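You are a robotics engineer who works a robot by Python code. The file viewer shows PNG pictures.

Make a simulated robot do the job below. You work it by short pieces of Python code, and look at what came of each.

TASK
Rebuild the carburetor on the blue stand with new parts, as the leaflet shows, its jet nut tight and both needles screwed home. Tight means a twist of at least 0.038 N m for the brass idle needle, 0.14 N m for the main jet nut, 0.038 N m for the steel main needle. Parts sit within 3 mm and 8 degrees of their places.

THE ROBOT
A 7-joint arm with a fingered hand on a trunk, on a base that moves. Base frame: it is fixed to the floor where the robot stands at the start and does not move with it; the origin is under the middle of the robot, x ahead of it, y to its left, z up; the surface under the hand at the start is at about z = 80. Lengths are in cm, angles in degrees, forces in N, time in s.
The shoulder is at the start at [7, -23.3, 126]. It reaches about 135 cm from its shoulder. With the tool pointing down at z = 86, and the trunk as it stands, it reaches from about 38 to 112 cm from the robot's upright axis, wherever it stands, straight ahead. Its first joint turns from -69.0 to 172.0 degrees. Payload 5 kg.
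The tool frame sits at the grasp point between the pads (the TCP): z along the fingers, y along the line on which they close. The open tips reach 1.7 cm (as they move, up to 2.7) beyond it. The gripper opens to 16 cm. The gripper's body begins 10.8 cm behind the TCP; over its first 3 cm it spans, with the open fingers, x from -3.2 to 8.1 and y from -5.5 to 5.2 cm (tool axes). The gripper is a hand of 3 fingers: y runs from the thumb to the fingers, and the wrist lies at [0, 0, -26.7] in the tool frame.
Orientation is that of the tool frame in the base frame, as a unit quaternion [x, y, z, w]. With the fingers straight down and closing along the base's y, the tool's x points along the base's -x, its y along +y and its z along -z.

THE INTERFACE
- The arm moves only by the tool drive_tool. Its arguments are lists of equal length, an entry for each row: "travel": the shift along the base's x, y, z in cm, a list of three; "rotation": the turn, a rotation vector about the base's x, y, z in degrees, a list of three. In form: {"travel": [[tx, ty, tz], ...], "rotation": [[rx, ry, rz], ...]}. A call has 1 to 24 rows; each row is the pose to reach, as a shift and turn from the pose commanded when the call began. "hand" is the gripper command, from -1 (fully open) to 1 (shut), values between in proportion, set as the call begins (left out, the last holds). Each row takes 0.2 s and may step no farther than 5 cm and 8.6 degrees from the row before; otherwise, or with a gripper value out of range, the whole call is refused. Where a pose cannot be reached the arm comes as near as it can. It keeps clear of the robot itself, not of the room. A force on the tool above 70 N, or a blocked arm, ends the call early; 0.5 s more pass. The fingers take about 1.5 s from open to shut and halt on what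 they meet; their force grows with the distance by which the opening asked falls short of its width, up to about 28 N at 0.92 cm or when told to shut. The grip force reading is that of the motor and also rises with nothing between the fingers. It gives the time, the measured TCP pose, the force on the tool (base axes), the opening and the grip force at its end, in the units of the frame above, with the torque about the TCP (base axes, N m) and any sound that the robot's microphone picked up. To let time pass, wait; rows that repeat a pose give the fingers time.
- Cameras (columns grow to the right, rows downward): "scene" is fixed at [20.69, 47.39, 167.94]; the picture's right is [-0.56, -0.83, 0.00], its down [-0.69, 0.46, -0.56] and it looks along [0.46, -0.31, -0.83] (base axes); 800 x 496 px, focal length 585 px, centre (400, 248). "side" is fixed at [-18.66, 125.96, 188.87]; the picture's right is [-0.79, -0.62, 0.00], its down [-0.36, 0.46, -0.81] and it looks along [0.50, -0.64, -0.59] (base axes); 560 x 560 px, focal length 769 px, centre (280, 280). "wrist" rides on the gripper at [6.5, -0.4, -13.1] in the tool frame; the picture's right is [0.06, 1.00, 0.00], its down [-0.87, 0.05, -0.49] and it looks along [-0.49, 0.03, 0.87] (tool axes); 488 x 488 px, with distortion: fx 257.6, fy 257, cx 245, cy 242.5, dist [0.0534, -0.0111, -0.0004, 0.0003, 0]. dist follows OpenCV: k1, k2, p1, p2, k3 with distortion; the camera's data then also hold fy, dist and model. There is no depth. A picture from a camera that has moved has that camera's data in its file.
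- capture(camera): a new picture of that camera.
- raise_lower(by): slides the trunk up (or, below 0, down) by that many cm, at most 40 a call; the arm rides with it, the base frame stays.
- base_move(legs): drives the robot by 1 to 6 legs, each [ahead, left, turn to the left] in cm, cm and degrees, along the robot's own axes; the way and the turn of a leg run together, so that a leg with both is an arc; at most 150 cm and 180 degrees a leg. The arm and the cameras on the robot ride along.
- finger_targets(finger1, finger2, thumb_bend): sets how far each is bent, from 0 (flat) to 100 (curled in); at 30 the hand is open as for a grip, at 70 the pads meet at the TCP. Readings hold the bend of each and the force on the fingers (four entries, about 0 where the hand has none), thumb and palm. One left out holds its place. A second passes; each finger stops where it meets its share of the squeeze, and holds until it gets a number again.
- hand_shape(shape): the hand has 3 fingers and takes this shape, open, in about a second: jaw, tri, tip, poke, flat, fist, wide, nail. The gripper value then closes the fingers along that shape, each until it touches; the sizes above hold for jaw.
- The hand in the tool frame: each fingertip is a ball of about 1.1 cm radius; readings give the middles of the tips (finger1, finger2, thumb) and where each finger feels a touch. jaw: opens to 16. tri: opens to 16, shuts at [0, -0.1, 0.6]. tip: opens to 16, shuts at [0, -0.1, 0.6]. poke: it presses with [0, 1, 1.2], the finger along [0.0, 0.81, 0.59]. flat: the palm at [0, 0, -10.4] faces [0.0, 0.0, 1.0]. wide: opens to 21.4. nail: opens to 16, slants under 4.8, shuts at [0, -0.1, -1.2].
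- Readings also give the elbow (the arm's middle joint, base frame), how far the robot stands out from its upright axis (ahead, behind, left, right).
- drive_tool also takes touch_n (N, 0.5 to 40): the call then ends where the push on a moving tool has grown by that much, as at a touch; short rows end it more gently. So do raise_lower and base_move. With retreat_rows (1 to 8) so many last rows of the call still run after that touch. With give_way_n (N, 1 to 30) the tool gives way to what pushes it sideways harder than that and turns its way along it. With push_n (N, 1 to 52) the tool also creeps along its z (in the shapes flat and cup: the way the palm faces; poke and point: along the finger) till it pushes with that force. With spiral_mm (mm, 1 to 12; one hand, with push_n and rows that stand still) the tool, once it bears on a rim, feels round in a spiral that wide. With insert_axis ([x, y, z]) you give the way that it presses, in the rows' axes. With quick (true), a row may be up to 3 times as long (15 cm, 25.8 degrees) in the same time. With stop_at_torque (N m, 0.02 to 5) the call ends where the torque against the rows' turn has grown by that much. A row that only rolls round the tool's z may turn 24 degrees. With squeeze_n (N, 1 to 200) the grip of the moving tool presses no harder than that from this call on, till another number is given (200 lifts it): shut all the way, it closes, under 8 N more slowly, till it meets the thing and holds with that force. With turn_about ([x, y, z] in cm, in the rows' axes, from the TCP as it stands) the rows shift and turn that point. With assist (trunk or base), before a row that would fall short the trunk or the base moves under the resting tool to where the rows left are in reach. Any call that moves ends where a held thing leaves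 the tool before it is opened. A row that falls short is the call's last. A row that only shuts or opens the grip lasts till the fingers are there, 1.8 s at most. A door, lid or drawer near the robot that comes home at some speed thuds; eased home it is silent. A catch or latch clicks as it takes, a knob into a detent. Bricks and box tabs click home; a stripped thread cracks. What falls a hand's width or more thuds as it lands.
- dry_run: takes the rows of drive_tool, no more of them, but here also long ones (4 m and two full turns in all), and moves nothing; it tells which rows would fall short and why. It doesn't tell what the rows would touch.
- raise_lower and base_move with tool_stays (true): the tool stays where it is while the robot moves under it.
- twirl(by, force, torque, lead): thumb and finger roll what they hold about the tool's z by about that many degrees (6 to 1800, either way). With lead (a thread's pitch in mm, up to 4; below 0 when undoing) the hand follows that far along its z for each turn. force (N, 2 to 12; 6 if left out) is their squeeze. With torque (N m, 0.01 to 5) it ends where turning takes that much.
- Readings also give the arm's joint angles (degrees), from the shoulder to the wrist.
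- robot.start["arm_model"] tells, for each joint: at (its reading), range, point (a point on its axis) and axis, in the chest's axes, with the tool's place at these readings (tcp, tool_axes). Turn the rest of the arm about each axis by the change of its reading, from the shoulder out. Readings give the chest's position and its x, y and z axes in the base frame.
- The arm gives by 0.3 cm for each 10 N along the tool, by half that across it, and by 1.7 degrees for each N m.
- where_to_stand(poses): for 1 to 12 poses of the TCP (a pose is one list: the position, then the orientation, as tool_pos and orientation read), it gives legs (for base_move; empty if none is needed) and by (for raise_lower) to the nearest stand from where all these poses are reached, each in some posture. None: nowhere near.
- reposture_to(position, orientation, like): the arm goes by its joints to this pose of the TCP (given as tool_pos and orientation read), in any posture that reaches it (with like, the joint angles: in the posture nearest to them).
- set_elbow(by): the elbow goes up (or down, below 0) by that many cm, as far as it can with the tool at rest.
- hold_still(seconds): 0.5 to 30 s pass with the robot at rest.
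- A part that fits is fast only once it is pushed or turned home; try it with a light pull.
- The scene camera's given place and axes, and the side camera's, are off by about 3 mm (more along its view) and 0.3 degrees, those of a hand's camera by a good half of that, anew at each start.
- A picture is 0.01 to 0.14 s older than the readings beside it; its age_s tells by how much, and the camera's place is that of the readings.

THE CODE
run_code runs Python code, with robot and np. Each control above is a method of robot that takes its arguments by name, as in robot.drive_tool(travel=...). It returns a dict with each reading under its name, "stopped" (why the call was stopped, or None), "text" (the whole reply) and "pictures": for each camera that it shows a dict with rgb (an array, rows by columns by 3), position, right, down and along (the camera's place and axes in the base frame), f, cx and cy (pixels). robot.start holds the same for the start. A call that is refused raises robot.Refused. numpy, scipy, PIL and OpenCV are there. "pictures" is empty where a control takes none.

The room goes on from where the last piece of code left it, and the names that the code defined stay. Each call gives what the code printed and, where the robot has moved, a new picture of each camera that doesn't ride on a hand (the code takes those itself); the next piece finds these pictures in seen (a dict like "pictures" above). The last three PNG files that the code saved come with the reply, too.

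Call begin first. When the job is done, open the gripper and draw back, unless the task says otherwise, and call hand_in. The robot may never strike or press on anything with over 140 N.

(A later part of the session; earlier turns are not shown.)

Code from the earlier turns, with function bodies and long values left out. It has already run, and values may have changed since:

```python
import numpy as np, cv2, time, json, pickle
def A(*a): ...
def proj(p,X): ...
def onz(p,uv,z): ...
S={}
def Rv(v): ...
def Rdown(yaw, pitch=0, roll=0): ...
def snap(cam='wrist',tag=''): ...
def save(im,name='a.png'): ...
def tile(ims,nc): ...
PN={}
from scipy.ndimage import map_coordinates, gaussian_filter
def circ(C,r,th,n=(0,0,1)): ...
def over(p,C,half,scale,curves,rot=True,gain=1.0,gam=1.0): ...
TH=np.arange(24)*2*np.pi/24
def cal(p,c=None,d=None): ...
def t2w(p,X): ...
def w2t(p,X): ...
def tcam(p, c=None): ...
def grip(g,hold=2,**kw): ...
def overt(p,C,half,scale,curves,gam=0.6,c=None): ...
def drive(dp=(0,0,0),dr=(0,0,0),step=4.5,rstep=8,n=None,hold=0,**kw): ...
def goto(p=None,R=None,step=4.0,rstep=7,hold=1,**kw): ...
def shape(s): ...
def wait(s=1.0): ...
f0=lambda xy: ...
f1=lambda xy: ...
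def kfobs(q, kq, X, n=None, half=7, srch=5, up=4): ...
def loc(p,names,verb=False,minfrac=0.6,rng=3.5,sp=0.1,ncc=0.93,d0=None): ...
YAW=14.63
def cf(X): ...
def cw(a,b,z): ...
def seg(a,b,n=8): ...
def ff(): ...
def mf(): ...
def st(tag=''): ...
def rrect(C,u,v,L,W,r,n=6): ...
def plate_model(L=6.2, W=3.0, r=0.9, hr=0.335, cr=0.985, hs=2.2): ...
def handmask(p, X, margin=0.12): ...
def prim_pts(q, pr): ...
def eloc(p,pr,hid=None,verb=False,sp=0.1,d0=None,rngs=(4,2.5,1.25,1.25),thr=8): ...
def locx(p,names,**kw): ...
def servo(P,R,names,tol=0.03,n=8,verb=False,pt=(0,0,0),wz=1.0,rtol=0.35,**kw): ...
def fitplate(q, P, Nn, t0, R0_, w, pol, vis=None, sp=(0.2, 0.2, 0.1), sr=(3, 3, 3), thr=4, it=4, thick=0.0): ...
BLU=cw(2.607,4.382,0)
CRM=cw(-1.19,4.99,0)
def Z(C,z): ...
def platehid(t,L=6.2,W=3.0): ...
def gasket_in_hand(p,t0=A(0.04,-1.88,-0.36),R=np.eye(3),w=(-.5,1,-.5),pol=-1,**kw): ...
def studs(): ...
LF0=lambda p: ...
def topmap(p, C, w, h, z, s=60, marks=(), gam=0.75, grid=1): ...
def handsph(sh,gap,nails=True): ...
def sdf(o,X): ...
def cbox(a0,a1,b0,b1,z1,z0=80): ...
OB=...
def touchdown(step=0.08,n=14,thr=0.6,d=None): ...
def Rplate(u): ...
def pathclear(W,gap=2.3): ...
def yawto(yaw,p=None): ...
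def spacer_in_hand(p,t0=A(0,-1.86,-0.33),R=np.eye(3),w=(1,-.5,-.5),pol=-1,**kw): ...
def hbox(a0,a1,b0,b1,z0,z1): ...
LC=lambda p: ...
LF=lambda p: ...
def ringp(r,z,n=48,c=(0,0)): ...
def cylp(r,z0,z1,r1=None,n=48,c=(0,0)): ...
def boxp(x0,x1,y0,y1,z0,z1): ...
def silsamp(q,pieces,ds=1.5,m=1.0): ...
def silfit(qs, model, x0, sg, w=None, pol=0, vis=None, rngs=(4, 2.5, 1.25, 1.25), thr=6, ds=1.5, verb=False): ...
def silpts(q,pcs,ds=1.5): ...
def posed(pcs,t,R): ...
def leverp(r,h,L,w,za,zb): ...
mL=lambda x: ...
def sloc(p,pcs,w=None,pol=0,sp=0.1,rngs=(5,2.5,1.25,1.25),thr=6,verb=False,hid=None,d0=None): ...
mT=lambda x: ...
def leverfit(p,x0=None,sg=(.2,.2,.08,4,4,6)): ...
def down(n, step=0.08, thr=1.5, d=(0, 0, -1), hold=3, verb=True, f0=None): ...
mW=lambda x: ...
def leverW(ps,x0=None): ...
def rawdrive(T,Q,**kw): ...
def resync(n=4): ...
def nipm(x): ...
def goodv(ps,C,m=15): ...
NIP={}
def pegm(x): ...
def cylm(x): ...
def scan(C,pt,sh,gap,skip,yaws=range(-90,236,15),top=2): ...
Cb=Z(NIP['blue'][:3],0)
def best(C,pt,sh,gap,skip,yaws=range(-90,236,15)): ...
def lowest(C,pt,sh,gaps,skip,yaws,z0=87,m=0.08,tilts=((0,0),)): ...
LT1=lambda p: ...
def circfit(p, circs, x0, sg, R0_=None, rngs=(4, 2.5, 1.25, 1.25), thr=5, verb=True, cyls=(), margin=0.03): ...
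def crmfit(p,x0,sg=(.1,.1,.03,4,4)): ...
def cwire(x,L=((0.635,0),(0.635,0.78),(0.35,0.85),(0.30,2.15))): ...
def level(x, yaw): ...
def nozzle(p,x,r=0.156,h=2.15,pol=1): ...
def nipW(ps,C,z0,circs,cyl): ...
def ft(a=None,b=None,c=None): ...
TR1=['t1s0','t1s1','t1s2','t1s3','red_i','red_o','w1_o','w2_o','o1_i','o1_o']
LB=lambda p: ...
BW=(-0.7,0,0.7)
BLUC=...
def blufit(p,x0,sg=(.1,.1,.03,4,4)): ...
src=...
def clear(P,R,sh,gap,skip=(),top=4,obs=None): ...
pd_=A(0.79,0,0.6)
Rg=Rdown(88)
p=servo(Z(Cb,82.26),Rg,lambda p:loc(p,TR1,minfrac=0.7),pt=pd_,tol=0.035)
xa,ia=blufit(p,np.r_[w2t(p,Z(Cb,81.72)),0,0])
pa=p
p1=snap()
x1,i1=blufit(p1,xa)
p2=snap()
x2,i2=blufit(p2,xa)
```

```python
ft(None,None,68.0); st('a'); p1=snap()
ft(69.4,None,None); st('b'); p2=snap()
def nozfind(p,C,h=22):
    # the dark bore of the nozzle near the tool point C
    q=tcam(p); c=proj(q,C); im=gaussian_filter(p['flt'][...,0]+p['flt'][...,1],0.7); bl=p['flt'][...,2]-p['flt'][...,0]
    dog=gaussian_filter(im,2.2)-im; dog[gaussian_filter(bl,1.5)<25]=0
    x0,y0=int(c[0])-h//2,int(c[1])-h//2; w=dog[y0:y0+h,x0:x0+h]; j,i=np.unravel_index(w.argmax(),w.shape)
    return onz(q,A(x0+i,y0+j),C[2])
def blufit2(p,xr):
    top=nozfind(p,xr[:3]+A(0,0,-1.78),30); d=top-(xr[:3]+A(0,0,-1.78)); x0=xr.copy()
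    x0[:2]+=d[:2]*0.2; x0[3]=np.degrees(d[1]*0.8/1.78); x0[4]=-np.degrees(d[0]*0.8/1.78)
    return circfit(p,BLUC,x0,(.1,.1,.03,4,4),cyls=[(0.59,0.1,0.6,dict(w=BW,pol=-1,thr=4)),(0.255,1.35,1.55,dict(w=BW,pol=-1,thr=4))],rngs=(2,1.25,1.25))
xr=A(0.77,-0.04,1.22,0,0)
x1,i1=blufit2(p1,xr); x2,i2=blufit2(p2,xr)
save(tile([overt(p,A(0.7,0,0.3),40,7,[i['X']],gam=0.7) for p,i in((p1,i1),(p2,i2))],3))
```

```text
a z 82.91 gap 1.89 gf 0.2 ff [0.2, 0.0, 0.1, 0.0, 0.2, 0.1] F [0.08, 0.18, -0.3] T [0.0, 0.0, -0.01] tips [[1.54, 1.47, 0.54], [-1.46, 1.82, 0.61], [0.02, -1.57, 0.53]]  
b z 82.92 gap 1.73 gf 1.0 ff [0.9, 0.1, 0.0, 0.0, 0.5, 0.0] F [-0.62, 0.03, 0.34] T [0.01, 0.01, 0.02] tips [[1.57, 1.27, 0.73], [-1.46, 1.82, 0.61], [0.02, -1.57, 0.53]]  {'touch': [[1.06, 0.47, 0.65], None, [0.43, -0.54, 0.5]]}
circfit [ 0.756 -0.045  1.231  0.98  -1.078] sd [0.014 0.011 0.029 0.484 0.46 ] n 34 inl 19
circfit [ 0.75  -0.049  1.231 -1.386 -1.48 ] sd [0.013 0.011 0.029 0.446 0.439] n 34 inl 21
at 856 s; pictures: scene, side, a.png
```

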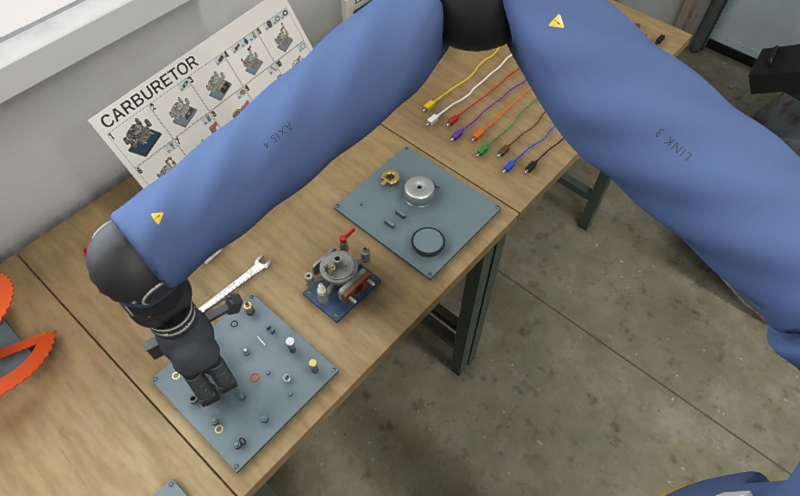

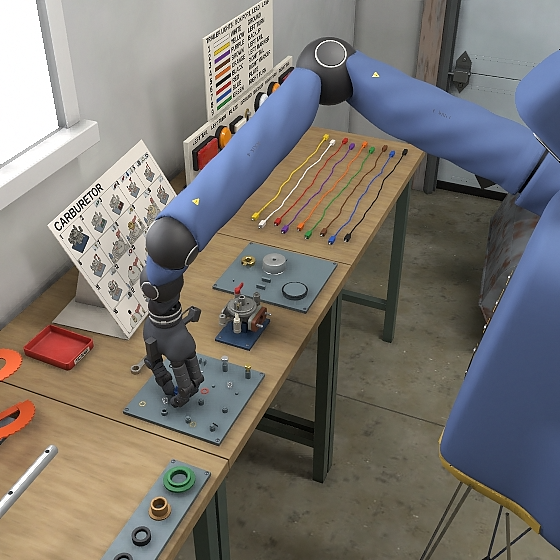

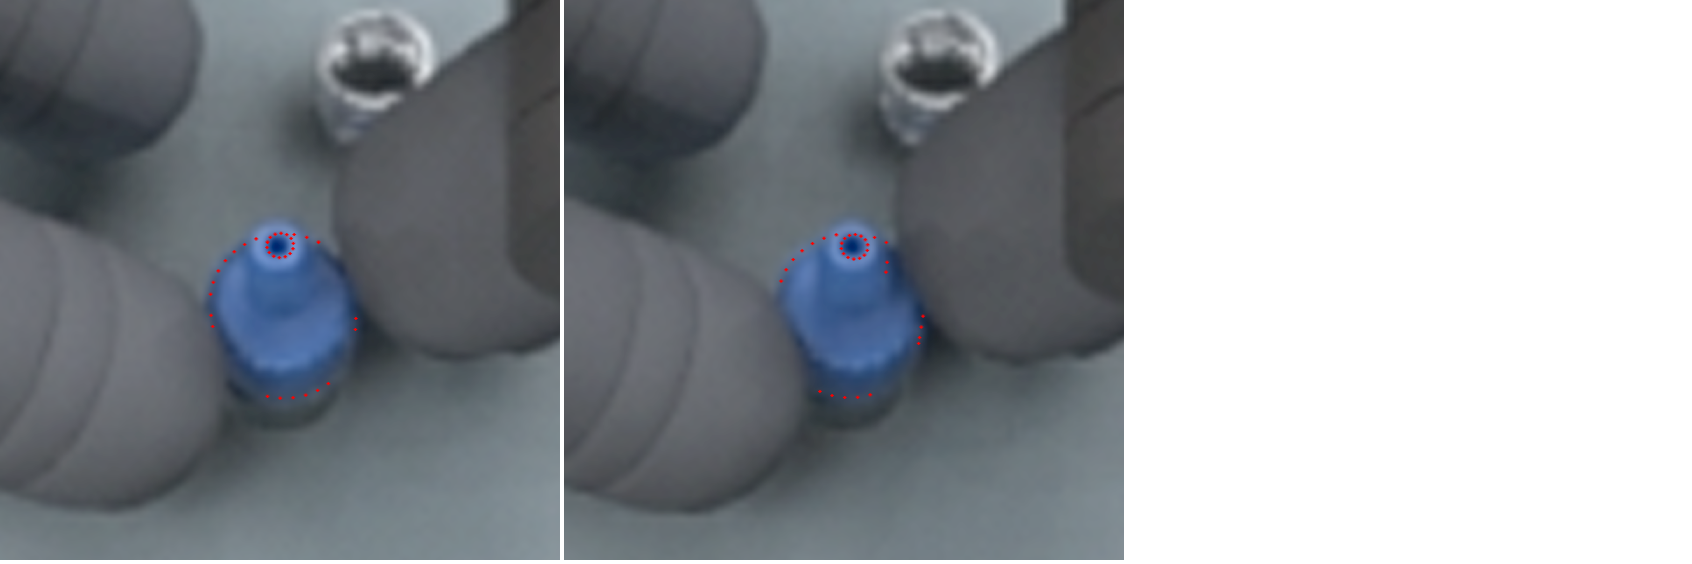

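```python
ft(70.0,None,69.0); st('c'); p1=snap(); x1,i1=blufit2(p1,xr)
drive((0,0,0.6),step=0.15,hold=1); drive((0,0,2.0),step=0.4,hold=2); st('up'); p2=snap(); x2,i2=blufit2(p2,xr)
wait(2); p3=snap(); x3,i3=blufit2(p3,xr); st()
save(tile([overt(p,A(0.7,0,0.3),40,5,[i['X']],gam=0.7) for p,i in((p1,i1),(p2,i2),(p3,i3))],3))
```

```text
c z 82.94 gap 1.63 gf 1.7 ff [1.7, 0.1, 0.1, 0.0, 1.6, 0.1] F [-0.52, -0.52, 0.32] T [-0.02, -0.01, -0.01] tips [[1.57, 1.27, 0.73], [-1.46, 1.82, 0.61], [0.05, -1.35, 0.5]]  {'touch': [[1.04, 0.56, 0.7], None, [0.51, -0.57, 0.64]]}
circfit [ 0.76  -0.027  1.219  1.591 -1.296] sd [0.013 0.012 0.029 0.479 0.441] n 31 inl 20
up z 85.41 gap 1.63 gf 1.6 ff [1.7, 0.1, 0.1, 0.0, 1.7, 0.0] F [-0.1, 0.39, -0.25] T [-0.02, 0.01, 0.01] tips [[1.57, 1.27, 0.73], [-1.46, 1.82, 0.61], [0.05, -1.35, 0.5]]  {'touch': [[1.08, 0.52, 0.69], None, [0.57, -0.51, 0.6]]}
circfit [ 0.759 -0.049  1.218  2.009 -2.194] sd [0.013 0.012 0.029 0.482 0.411] n 33 inl 20
circfit [ 0.745 -0.051  1.218  1.997 -2.622] sd [0.013 0.012 0.029 0.507 0.416] n 34 inl 20
 z 85.41 gap 1.63 gf 1.8 ff [1.8, 0.1, 0.1, 0.1, 1.7, 0.0] F [-0.01, 0.18, 0.01] T [-0.01, -0.06, 0.02] tips [[1.57, 1.27, 0.73], [-1.46, 1.82, 0.61], [0.05, -1.35, 0.5]]  {'touch': [[1.07, 0.51, 0.71], None, [0.59, -0.49, 0.62]]}
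at 861 s; pictures: scene, side, a.png
```

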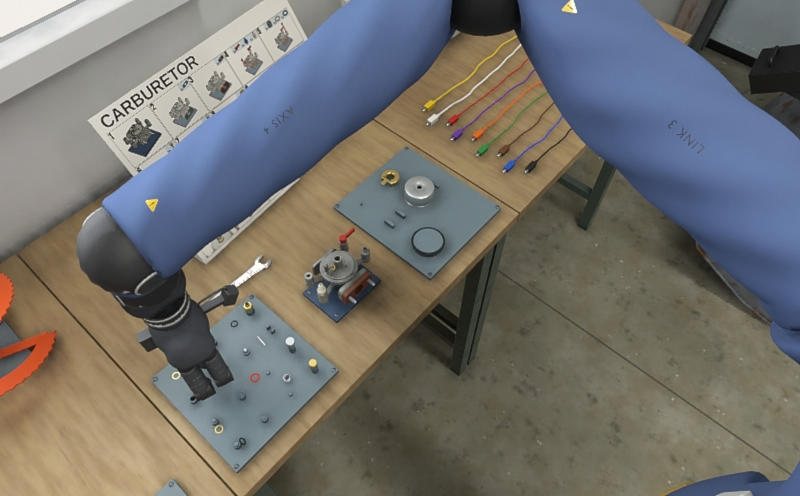

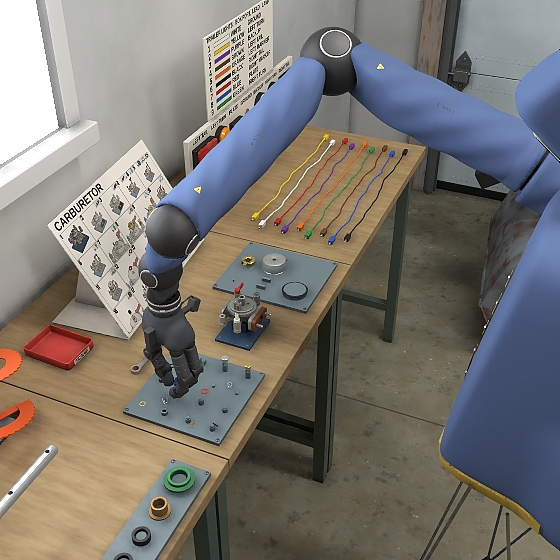

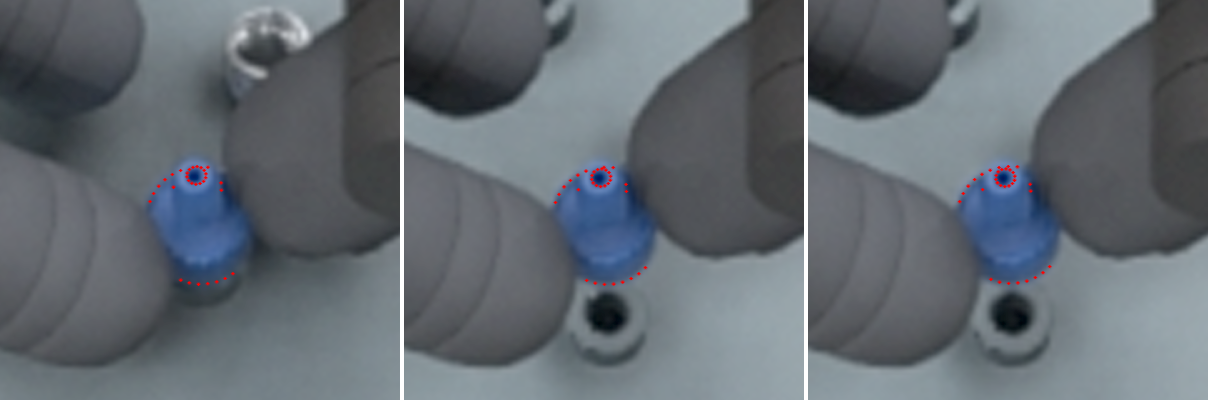

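```python
OB.pop('bB'); OB.pop('bN')
goto(Z(S['cp'],93)); xh=A(0.765,-0.04,1.21,2.5,-1.2); Rl=level(xh,47)
for z in(87.3,87.1,86.95): print(z,[clear(Z(BLU,z)-Rl@xh[:3],Rl,'tip',g,top=3) for g in((0.45,1.6,0.35),1.4)])
goto(Z(BLU,92)-Rl@xh[:3],Rl); goto(Z(BLU,89)-Rl@xh[:3],Rl,step=1.2)
p=servo(Z(BLU,88.2),Rl,LC,pt=xh[:3],tol=0.04,wz=0.5,verb=True); st(); print(p['sd']); x4,i4=blufit2(p,xr)
save(over(p,Z(BLU,87.5),110,4,[p['eX'],circ(Z(BLU,86.75),0.291,TH),t2w(p,i4['X'])],gam=0.8))
```

```text
87.3 [[(0.28, 'pBLU', 2), (0.46, 'bflange', 2), (0.82, 'crmN', 0)], [(0.3, 'bflange', 2), (0.59, 'pBLU', 2), (0.68, 'crmC', 0)]]
87.1 [[(0.13, 'pBLU', 2), (0.39, 'bflange', 2), (0.78, 'crmC', 0)], [(0.22, 'bflange', 2), (0.47, 'pBLU', 2), (0.65, 'crmC', 0)]]
86.95 [[(0.02, 'pBLU', 2), (0.29, 'bflange', 2), (0.74, 'crmC', 0)], [(0.14, 'bflange', 2), (0.39, 'pBLU', 2), (0.6, 'crmC', 0)]]
 servo [ 0.072  0.049 -0.759] [ 0.141 -0.1   -0.282] 19
 servo [-0.038  0.001  0.037] [-0.097  0.101 -0.082] 15
 servo [ 0.031 -0.033 -0.039] [ 0.006  0.146 -0.   ] 17
 servo [ 0.023 -0.031 -0.013] [ 0.039  0.136 -0.003] 18
servo end [ 0.023 -0.031 -0.013] [ 0.039  0.136 -0.003] it 3 n 18
 z 89.35 gap 1.63 gf 1.3 ff [1.6, 0.0, 0.1, 0.0, 1.6, 0.0] F [0.2, -0.1, 0.4] T [0.01, 0.01, -0.02] tips [[1.57, 1.27, 0.73], [-1.46, 1.82, 0.61], [0.05, -1.35, 0.5]]  {'touch': [[1.17, 0.48, 0.61], None, [0.53, -0.59, 0.59]]}
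[0.012 0.01  0.008]
circfit [ 0.738 -0.067  1.222  3.591 -2.613] sd [0.014 0.013 0.029 0.523 0.446] n 31 inl 18
at 867 s; pictures: scene, side, a.png
```

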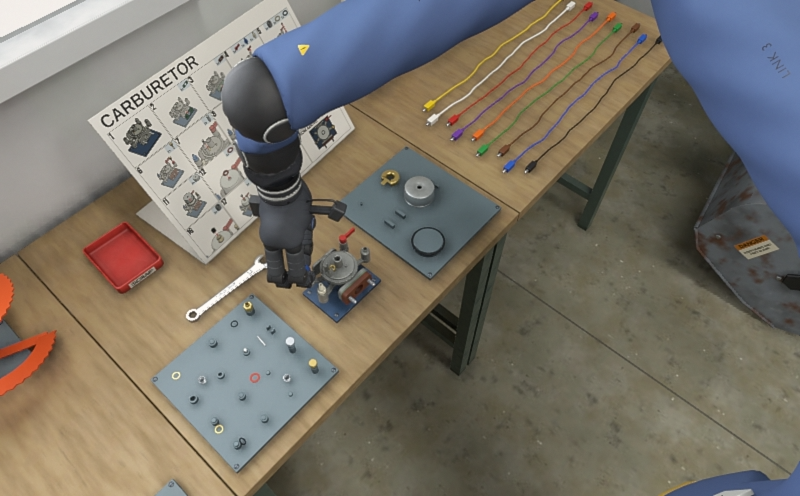

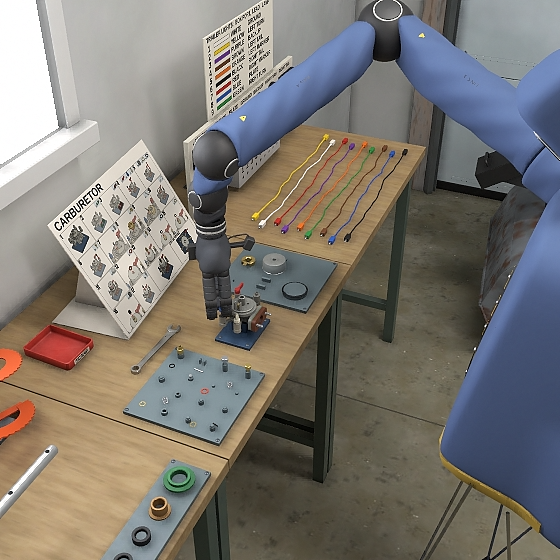

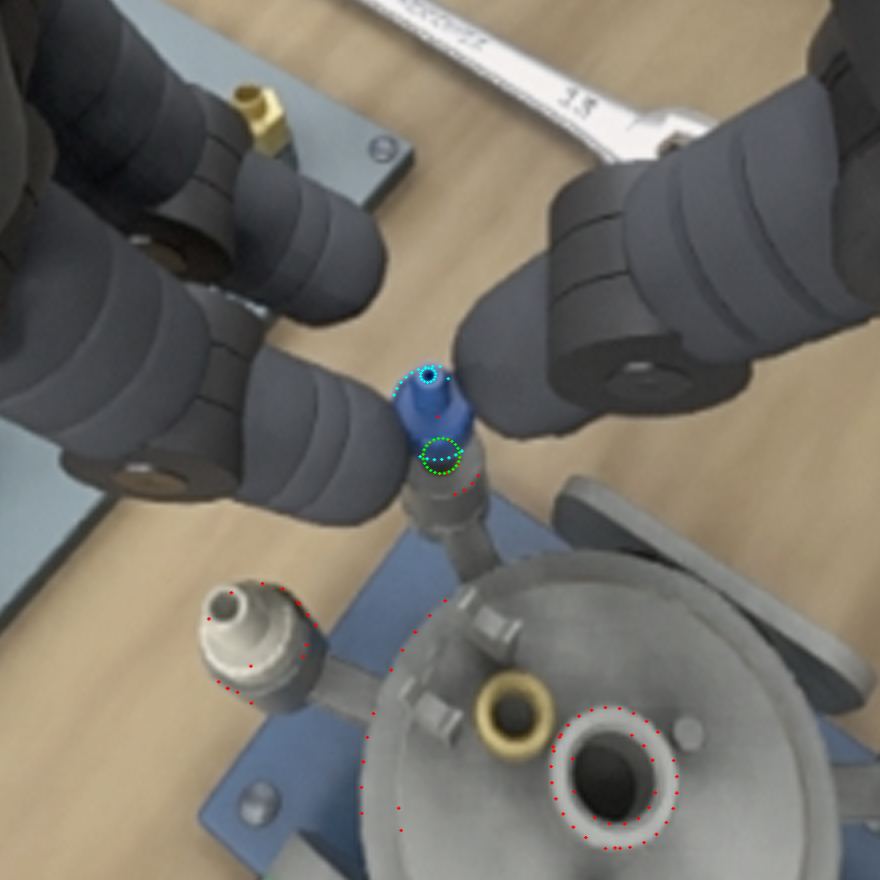

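```python
xh=A(0.755,-0.055,1.21,3.2,-1.4); Rl=level(xh,47)
drive((0,0,-0.5),step=0.25,hold=1)
p=servo(Z(BLU,87.7),Rl,LC,pt=xh[:3],tol=0.03,wz=0.4,verb=True)
print(nozzle(p,xh,0.1,1.78))
for i in range(3):
    k=down(2,0.11,1.0); p=snap(); LC(p); print(t2w(p,xh[:3])-BLU,nozzle(p,xh,0.1,1.78))
    if k is not None: break
st()
save(over(p,Z(BLU,87.5),55,7,[circ(Z(BLU,86.75),0.291,TH)]+[t2w(p,c) for c in cwire(xh,((0.59,0),(0.1,1.78)))],gam=0.7))
```

```text
servo [-0.075 -0.046  0.073] [ 0.404  0.774 -0.065] 15
 servo [-0.017 -0.031 -0.017] [ 0.09   0.341 -0.087] 15
 servo [ 0.025 -0.005  0.03 ] [-0.271 -0.163 -0.017] 16
servo end [ 0.025 -0.005  0.03 ] [-0.271 -0.163 -0.017] it 2 n 16
(array([ 0.035, -0.015,  0.   ]), np.float64(1.0))
0 cz 88.87 z 88.84 dF [0.1 0.3 0. ] ff [1.5, 0.0, 1.6] gap 1.63  
1 cz 88.76 z 88.71 dF [ 0.8 -0.2  0.2] ff [1.5, 0.0, 2.0] gap 1.62  
[-0.068 -0.018 87.412] (array([0.053, 0.003, 0.   ]), np.float64(1.0))
0 cz 88.65 z 88.54 dF [-0.6  0.5  0.6] ff [1.7, 0.0, 1.9] gap 1.62  
1 cz 88.54 z 88.36 dF [-0.3  0.1 -0. ] ff [1.8, 0.0, 1.9] gap 1.62  
[-0.037 -0.057 87.245] (array([ 0.058, -0.017,  0.   ]), np.float64(1.0))
0 cz 88.43 z 88.37 dF [ 0.6 -0.2  0.3] ff [1.7, 0.0, 2.0] gap 1.62  
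1 cz 88.32 z 88.13 dF [ 0.  -0.3 -0.1] ff [1.8, 0.1, 1.8] gap 1.62  
[-0.004 -0.015 86.977] (array([ 0.044, -0.004,  0.   ]), np.float64(1.0))
 z 88.13 gap 1.62 gf 1.9 ff [1.8, 0.1, 0.0, 0.0, 1.8, 0.0] F [0.08, -0.32, -0.22] T [-0.01, 0.04, 0.01] tips [[1.48, 1.26, 0.7], [-1.46, 1.82, 0.61], [0.05, -1.35, 0.5]]  {'touch': [[1.09, 0.44, 0.67], None, [0.46, -0.61, 0.64]]}
at 878 s; pictures: scene, side, a.png
```

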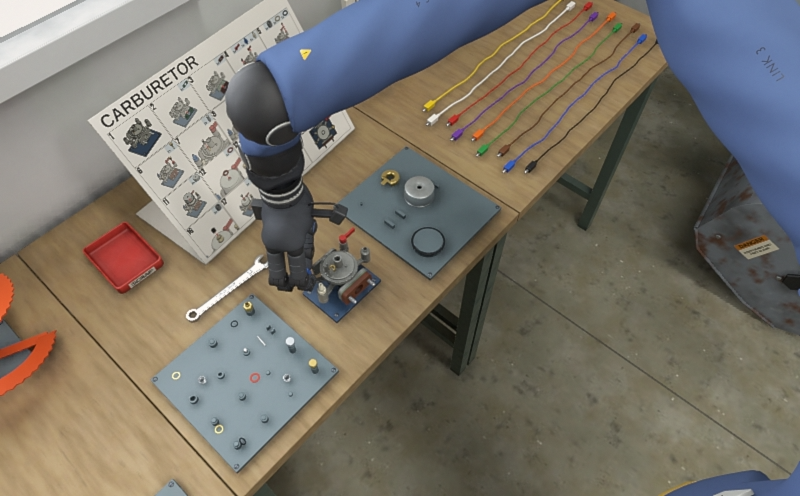

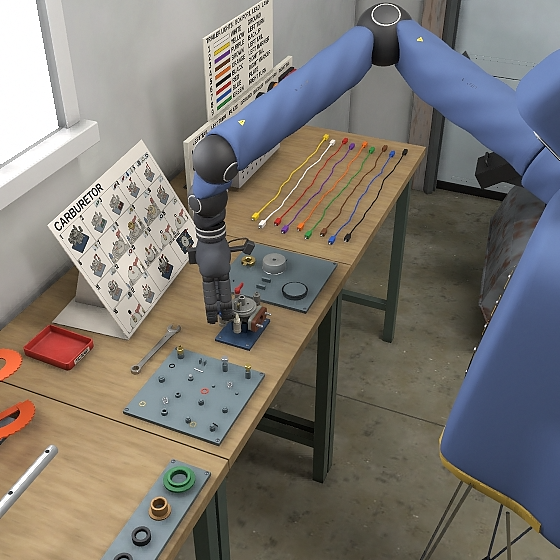

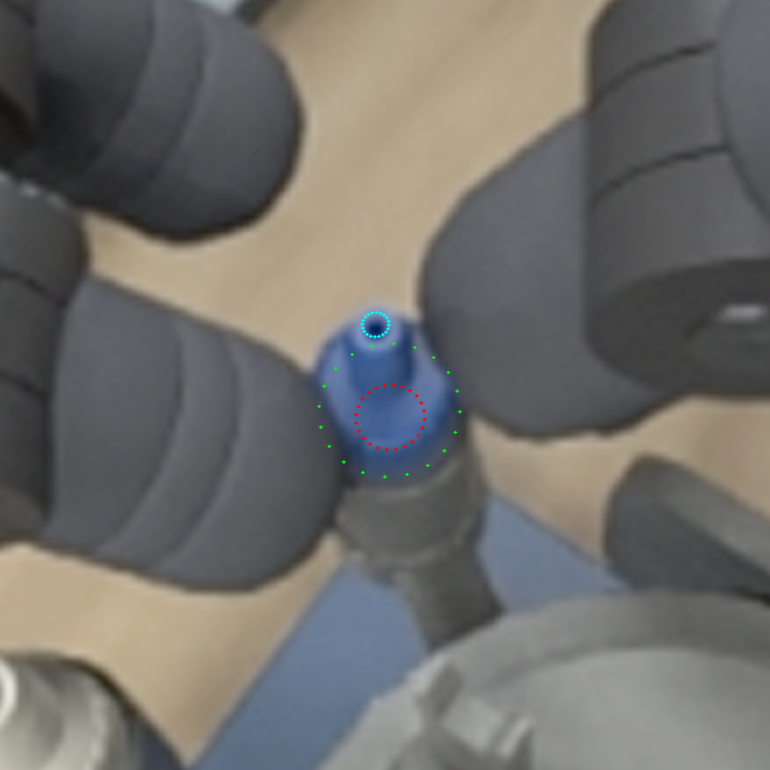

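```python
grip(1.35,hold=4); st('open'); drive((0,0,3.5),step=0.5,hold=1); st()
OB['bluC']=('cyl',BLU,0.6,87.45); OB['bluN']=('cyl',BLU,0.27,88.56)
goto(Z(S['cp'],95)); grip(12); resync()
def nipW(ps,C,kind):
    n=NIP[kind]; pcs=[cylp(n[4],0,n[5]-81.72,n=32),cylp(n[6],n[5]-81.72,n[7]-81.97,n=24),cylp(n[6],n[7]-81.97,n[7]-81.72+(0.04 if kind=='cream' else 0),0.29 if kind=='cream' else 0.14,n=24)]
    m=lambda x: posed(pcs,x[:3],Rv([x[3],x[4],0]))
    x,inf=silfit([cal(p) for p in ps],m,np.r_[Z(C,86.78),0,0],(.03,.03,.2,3,3),vis=lambda k,X:~handmask(ps[k],w2t(ps[k],X)),**(dict(w=BW,pol=-1,thr=4) if kind=='blue' else {}))
    print(kind,'off',x[:3]-Z(C,86.75),'tilt',x[3:],'sd',inf['sd'],inf['n'],inf['inl']); return [silpts(cal(p),m(x),2.5) for p in ps]
ps=[]
for P,R in[(cw(0.7,3,93.5),Rdown(YAW-90,28)),(cw(3,5,93.5),Rdown(YAW,30))]:
    goto(Z(P,95),R); goto(P,R); p=snap(); LC(p); ps.append(p); print(cf(cal(p)['position']),p['d'])
a=nipW(ps,CRM,'cream'); b=nipW(ps,BLU,'blue')
save(tile([over(p,Z((CRM+BLU)/2,87.3),(75,50),6,[a[i],b[i]],gam=0.8) for i,p in enumerate(ps)],1))
```

```text
open z 88.17 gap 1.42 gf 0.0 ff [0.0, 0.1, 0.0, 0.0, 2.4, 0.1] F [-0.4, 0.93, 0.47] T [0.03, -0.01, 0.02] tips [[1.51, 1.79, 0.66], [-1.5, 1.7, 0.65], [-0.02, -1.92, 0.39]]  {'touch': [None, None, [0.7, -2.18, 1.73]]}
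 z 91.8 gap 1.33 gf 0.2 ff [0.0, 0.0, 0.0, 0.1, 0.0, 0.0] F [-1.0, -0.6, -0.3] T [0.0, -0.01, -0.06] tips [[1.49, 1.7, 0.57], [-1.5, 1.7, 0.65], [0.06, -1.87, 0.48]]  
[  0.243  14.851 101.86 ] [ 0.07  -0.062 -0.021 -0.087 -0.038  0.076]
[ -9.033   4.598 101.371] [-0.029 -0.094  0.026 -0.002  0.001  0.077]
cream off [ 0.033 -0.012  0.062] tilt [ 0.048 -0.999] sd [0.004 0.004 0.006 0.215 0.193] 134 106
blue off [-0.026 -0.01   0.118] tilt [ 0.186 -0.043] sd [0.005 0.005 0.006 0.314 0.315] 108 103
at 896 s; pictures: scene, side, a.png
```

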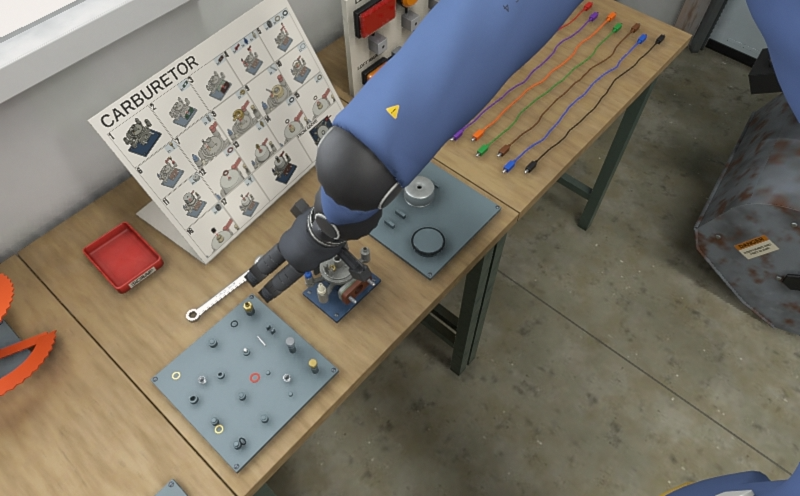

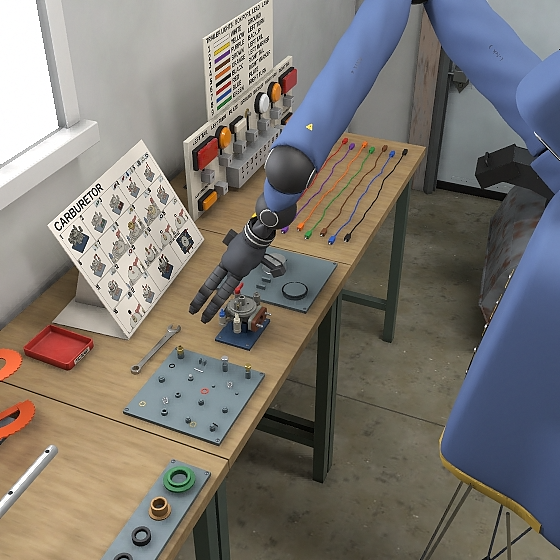

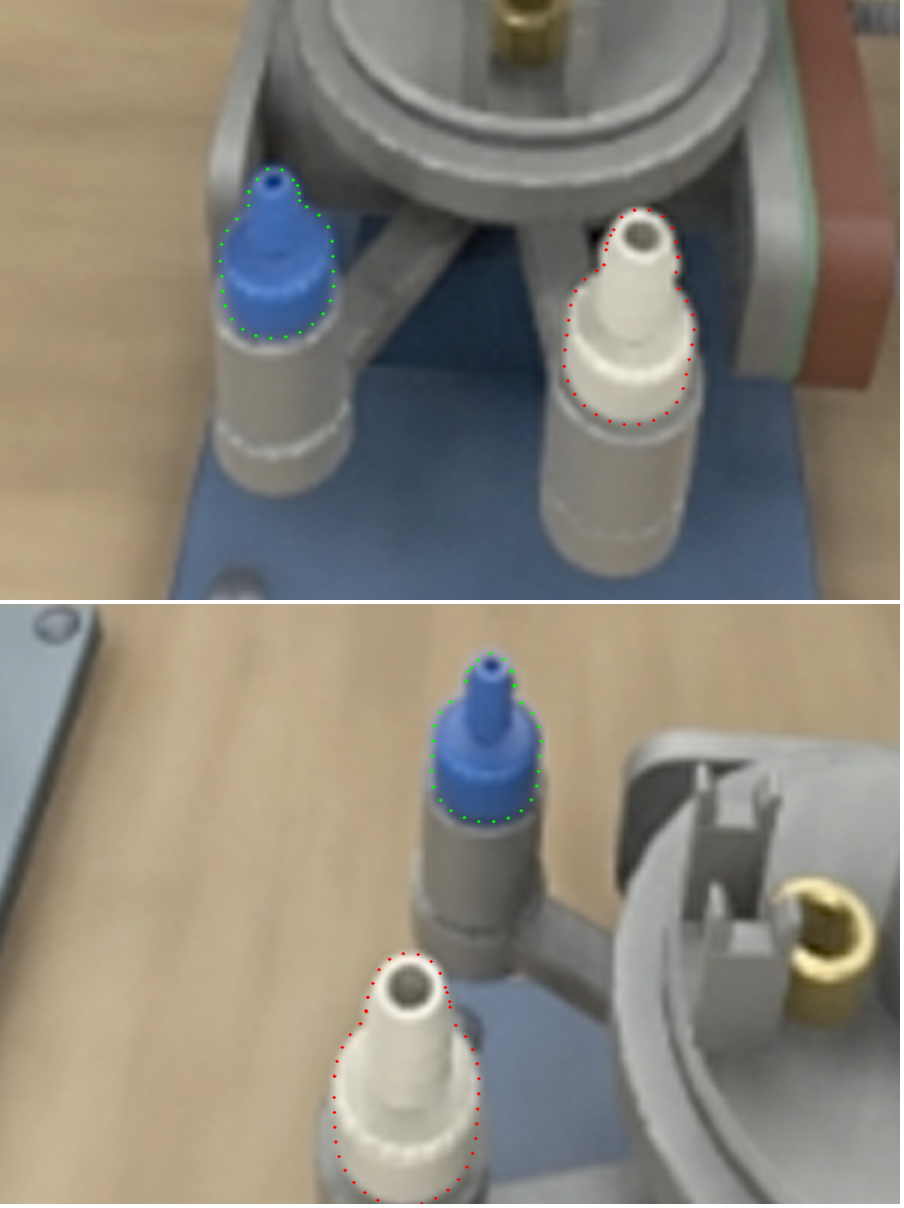

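```python
tp=A(0,-3.15,-0.13)
print('cream',best(Z(CRM,88.7),tp,'nail',4.0,('crmN','crmC','pCRM')))
print('blue',best(Z(BLU,88.35),tp,'nail',4.0,('bluN','bluC','pBLU')))
```

```text
cream -90:1.33fork -75:1.32fork -60:1.30fork -45:1.20fork -30:0.95fork -15:0.59fork 0:0.20fork 15:-0.15fork 30:-0.23fork 45:-0.20fork 60:-0.03fork 75:0.34fork 90:0.88fork 105:1.11bluN 120:1.31fork 135:1.32fork 150:1.34fork 165:1.28deck 180:0.19tube 195:-0.44tube 210:-0.00tube 225:-0.40tube
blue -90:0.43crmN -75:0.47crmN -60:0.09fork -45:-0.38fork -30:-0.57fork -15:-0.35fork 0:0.14fork 15:0.73fork 30:1.11fork 45:1.35fork 60:1.42fork 75:1.26crmN 90:1.28crmN 105:1.22crmN 120:0.93deck 135:0.25tube 150:-0.45tube 165:0.05tube 180:-0.43tube 195:0.42tube 210:0.94deck 225:1.43fork
at 896 s; pictures: none, as the robot has not moved
```

```python
def press(C,ztop,yaw,F=12,names=None,tp=A(0,-3.15,-0.13),n=16):
    Rp=Rdown(yaw); yawto(yaw,Z(C,ztop+3.5)-Rp@tp); goto(Z(C,ztop+1.0)-Rp@tp,Rp,step=1)
    p=servo(Z(C,ztop+0.35),Rp,names or LC,pt=tp,tol=0.04,wz=0.5)
    wait(1); f0=A(mf()); log=[]
    for i in range(n):
        r=drive((0,0,-0.1),hold=2); f=ff()[4]; dF=A(mf())-f0
        if f>0.4 or dF[2]>1.5:
            p=snap(); (names or LC)(p); log.append(p); print('F %.1f'%f,dF.round(1),'tip',(t2w(p,tp)-Z(C,0)).round(2),r.get('touch'),r.get('sound') or '')
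        if max(f,dF[2])>F or np.linalg.norm(dF[:2])>5: break
    drive((0,0,0.9),step=0.3); drive((0,0,3),step=1.5); return log
goto(Z(S['cp'],95),Rdown(YAW)); shape('nail'); grip(4.0,squeeze_n=30)
lg1=press(CRM,88.95,120)
lg2=press(BLU,88.62,60)
save(tile([over(lg1[-1],Z(CRM,88),70,4,[]),over(lg2[-1],Z(BLU,88),70,4,[])],2))
```

```text
servo end [-0.001 -0.023  0.028] [-0.282  0.018  0.199] it 6 n 11
F 2.0 [-0.7 -0.2  1.3] tip [ 0.03  0.01 88.89] [None, None, [0.01, -3.26, -0.24]] 
F 2.9 [-0.3 -1.1  3. ] tip [-0.03  0.02 88.88] [None, None, [-0.01, -3.09, -0.25]] 
F 5.8 [-1.1 -0.3  5.4] tip [-0.01  0.02 88.87] [None, None, [0.01, -3.01, -0.3]] 
F 8.1 [ 0.1 -0.6  8. ] tip [-0.01  0.04 88.92] [None, None, [-0.01, -3.11, -0.17]] 
F 10.1 [-0.6 -0.2  9.9] tip [-0.01  0.03 88.86] [None, None, [0.04, -3.08, -0.24]] 
F 11.7 [-1.8 -0.6 10.4] tip [-0.01  0.03 88.84] [None, None, [0.04, -3.05, -0.2]] 
F 14.8 [-2.4 -0.8 13.5] tip [ 0.    0.04 88.85] [None, None, [-0.04, -3.04, -0.18]] 
servo end [-0.031  0.008  0.006] [-0.076  0.092  0.134] it 1 n 14
F 0.5 [0.  0.1 0.3] tip [ 0.08 -0.03 88.55] [None, None, [-0.09, -3.22, -0.07]] 
F 3.8 [ 0.5 -0.2  2.9] tip [ 0.13  0.01 88.53] [None, None, [0.0, -3.23, -0.19]] 
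F 5.4 [ 0.6 -0.5  5.1] tip [ 0.1   0.04 88.54] [None, None, [-0.01, -3.24, -0.22]] 
F 8.1 [ 0.3 -1.   7.3] tip [ 0.1   0.03 88.51] [None, None, [0.01, -3.25, -0.26]] 
F 10.3 [ 0.8 -1.4 10.2] tip [ 0.1   0.05 88.51] [None, None, [-0.04, -3.26, -0.23]] 
F 13.3 [ 0.2 -1.9 13.5] tip [ 0.19  0.02 88.5 ] [None, None, [0.04, -3.11, -0.2]]
at 936 s; pictures: scene, side, a.png
```

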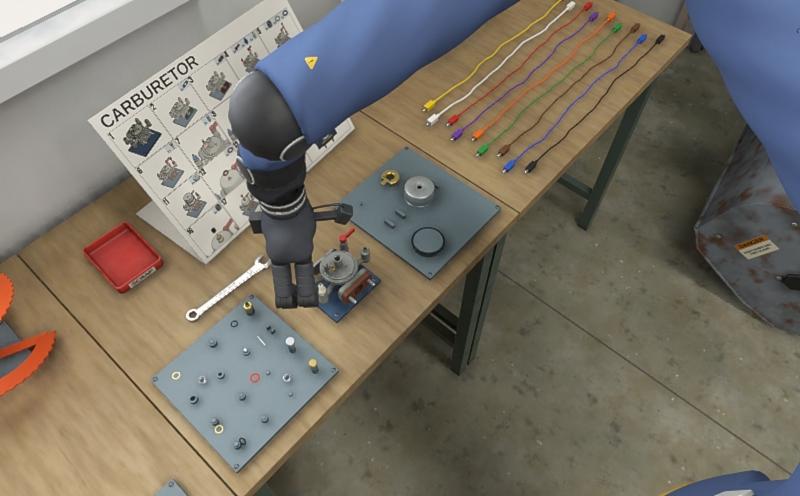

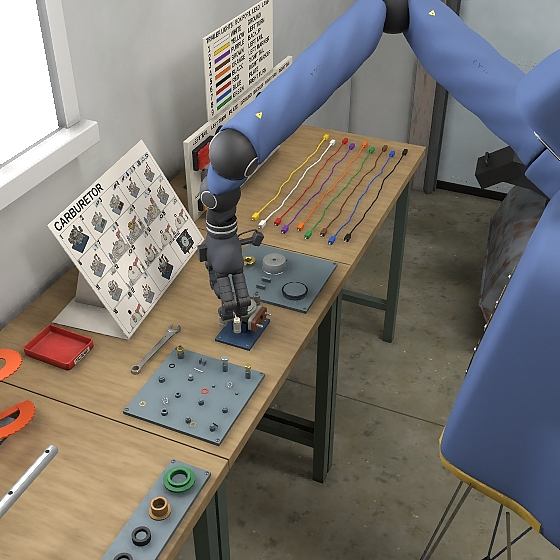

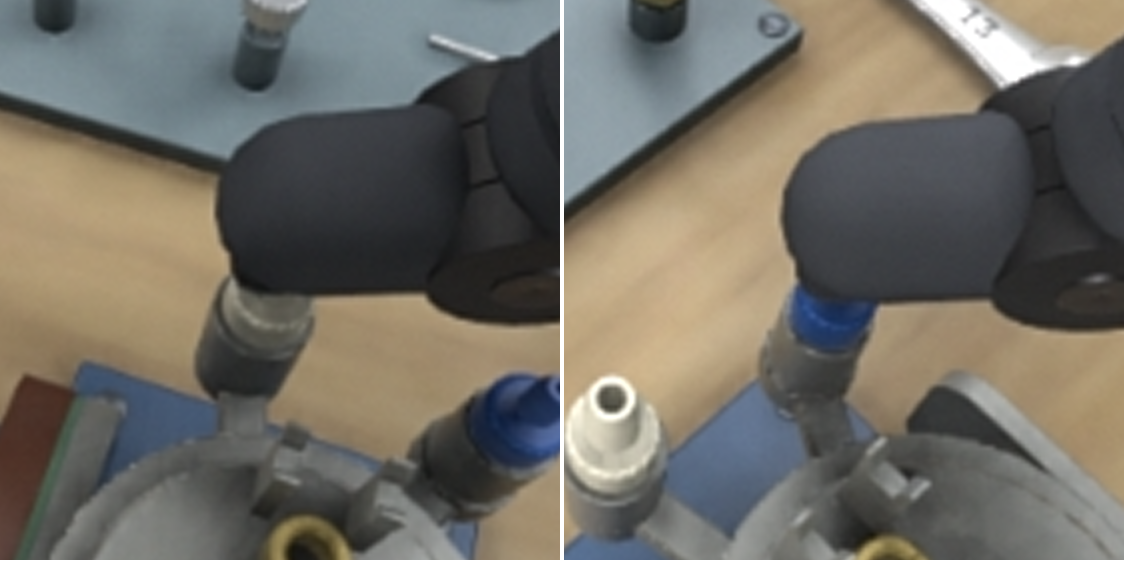

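```python
goto(Z(S['cp'],95))
im=PN[5]; a=cv2.resize(im[130:400,400:580],None,fx=3,fy=3,interpolation=cv2.INTER_CUBIC)
b=cv2.resize(PN[8][270:540,540:720],None,fx=3,fy=3,interpolation=cv2.INTER_CUBIC)
save(tile([a,b],2),'a.png')
save(tile([cv2.resize(PN[k],None,fx=0.8,fy=0.8,interpolation=cv2.INTER_AREA) for k in range(10,18)],3),'b.png')
```

```text
at 937 s; pictures: scene, side, a.png, b.png
```

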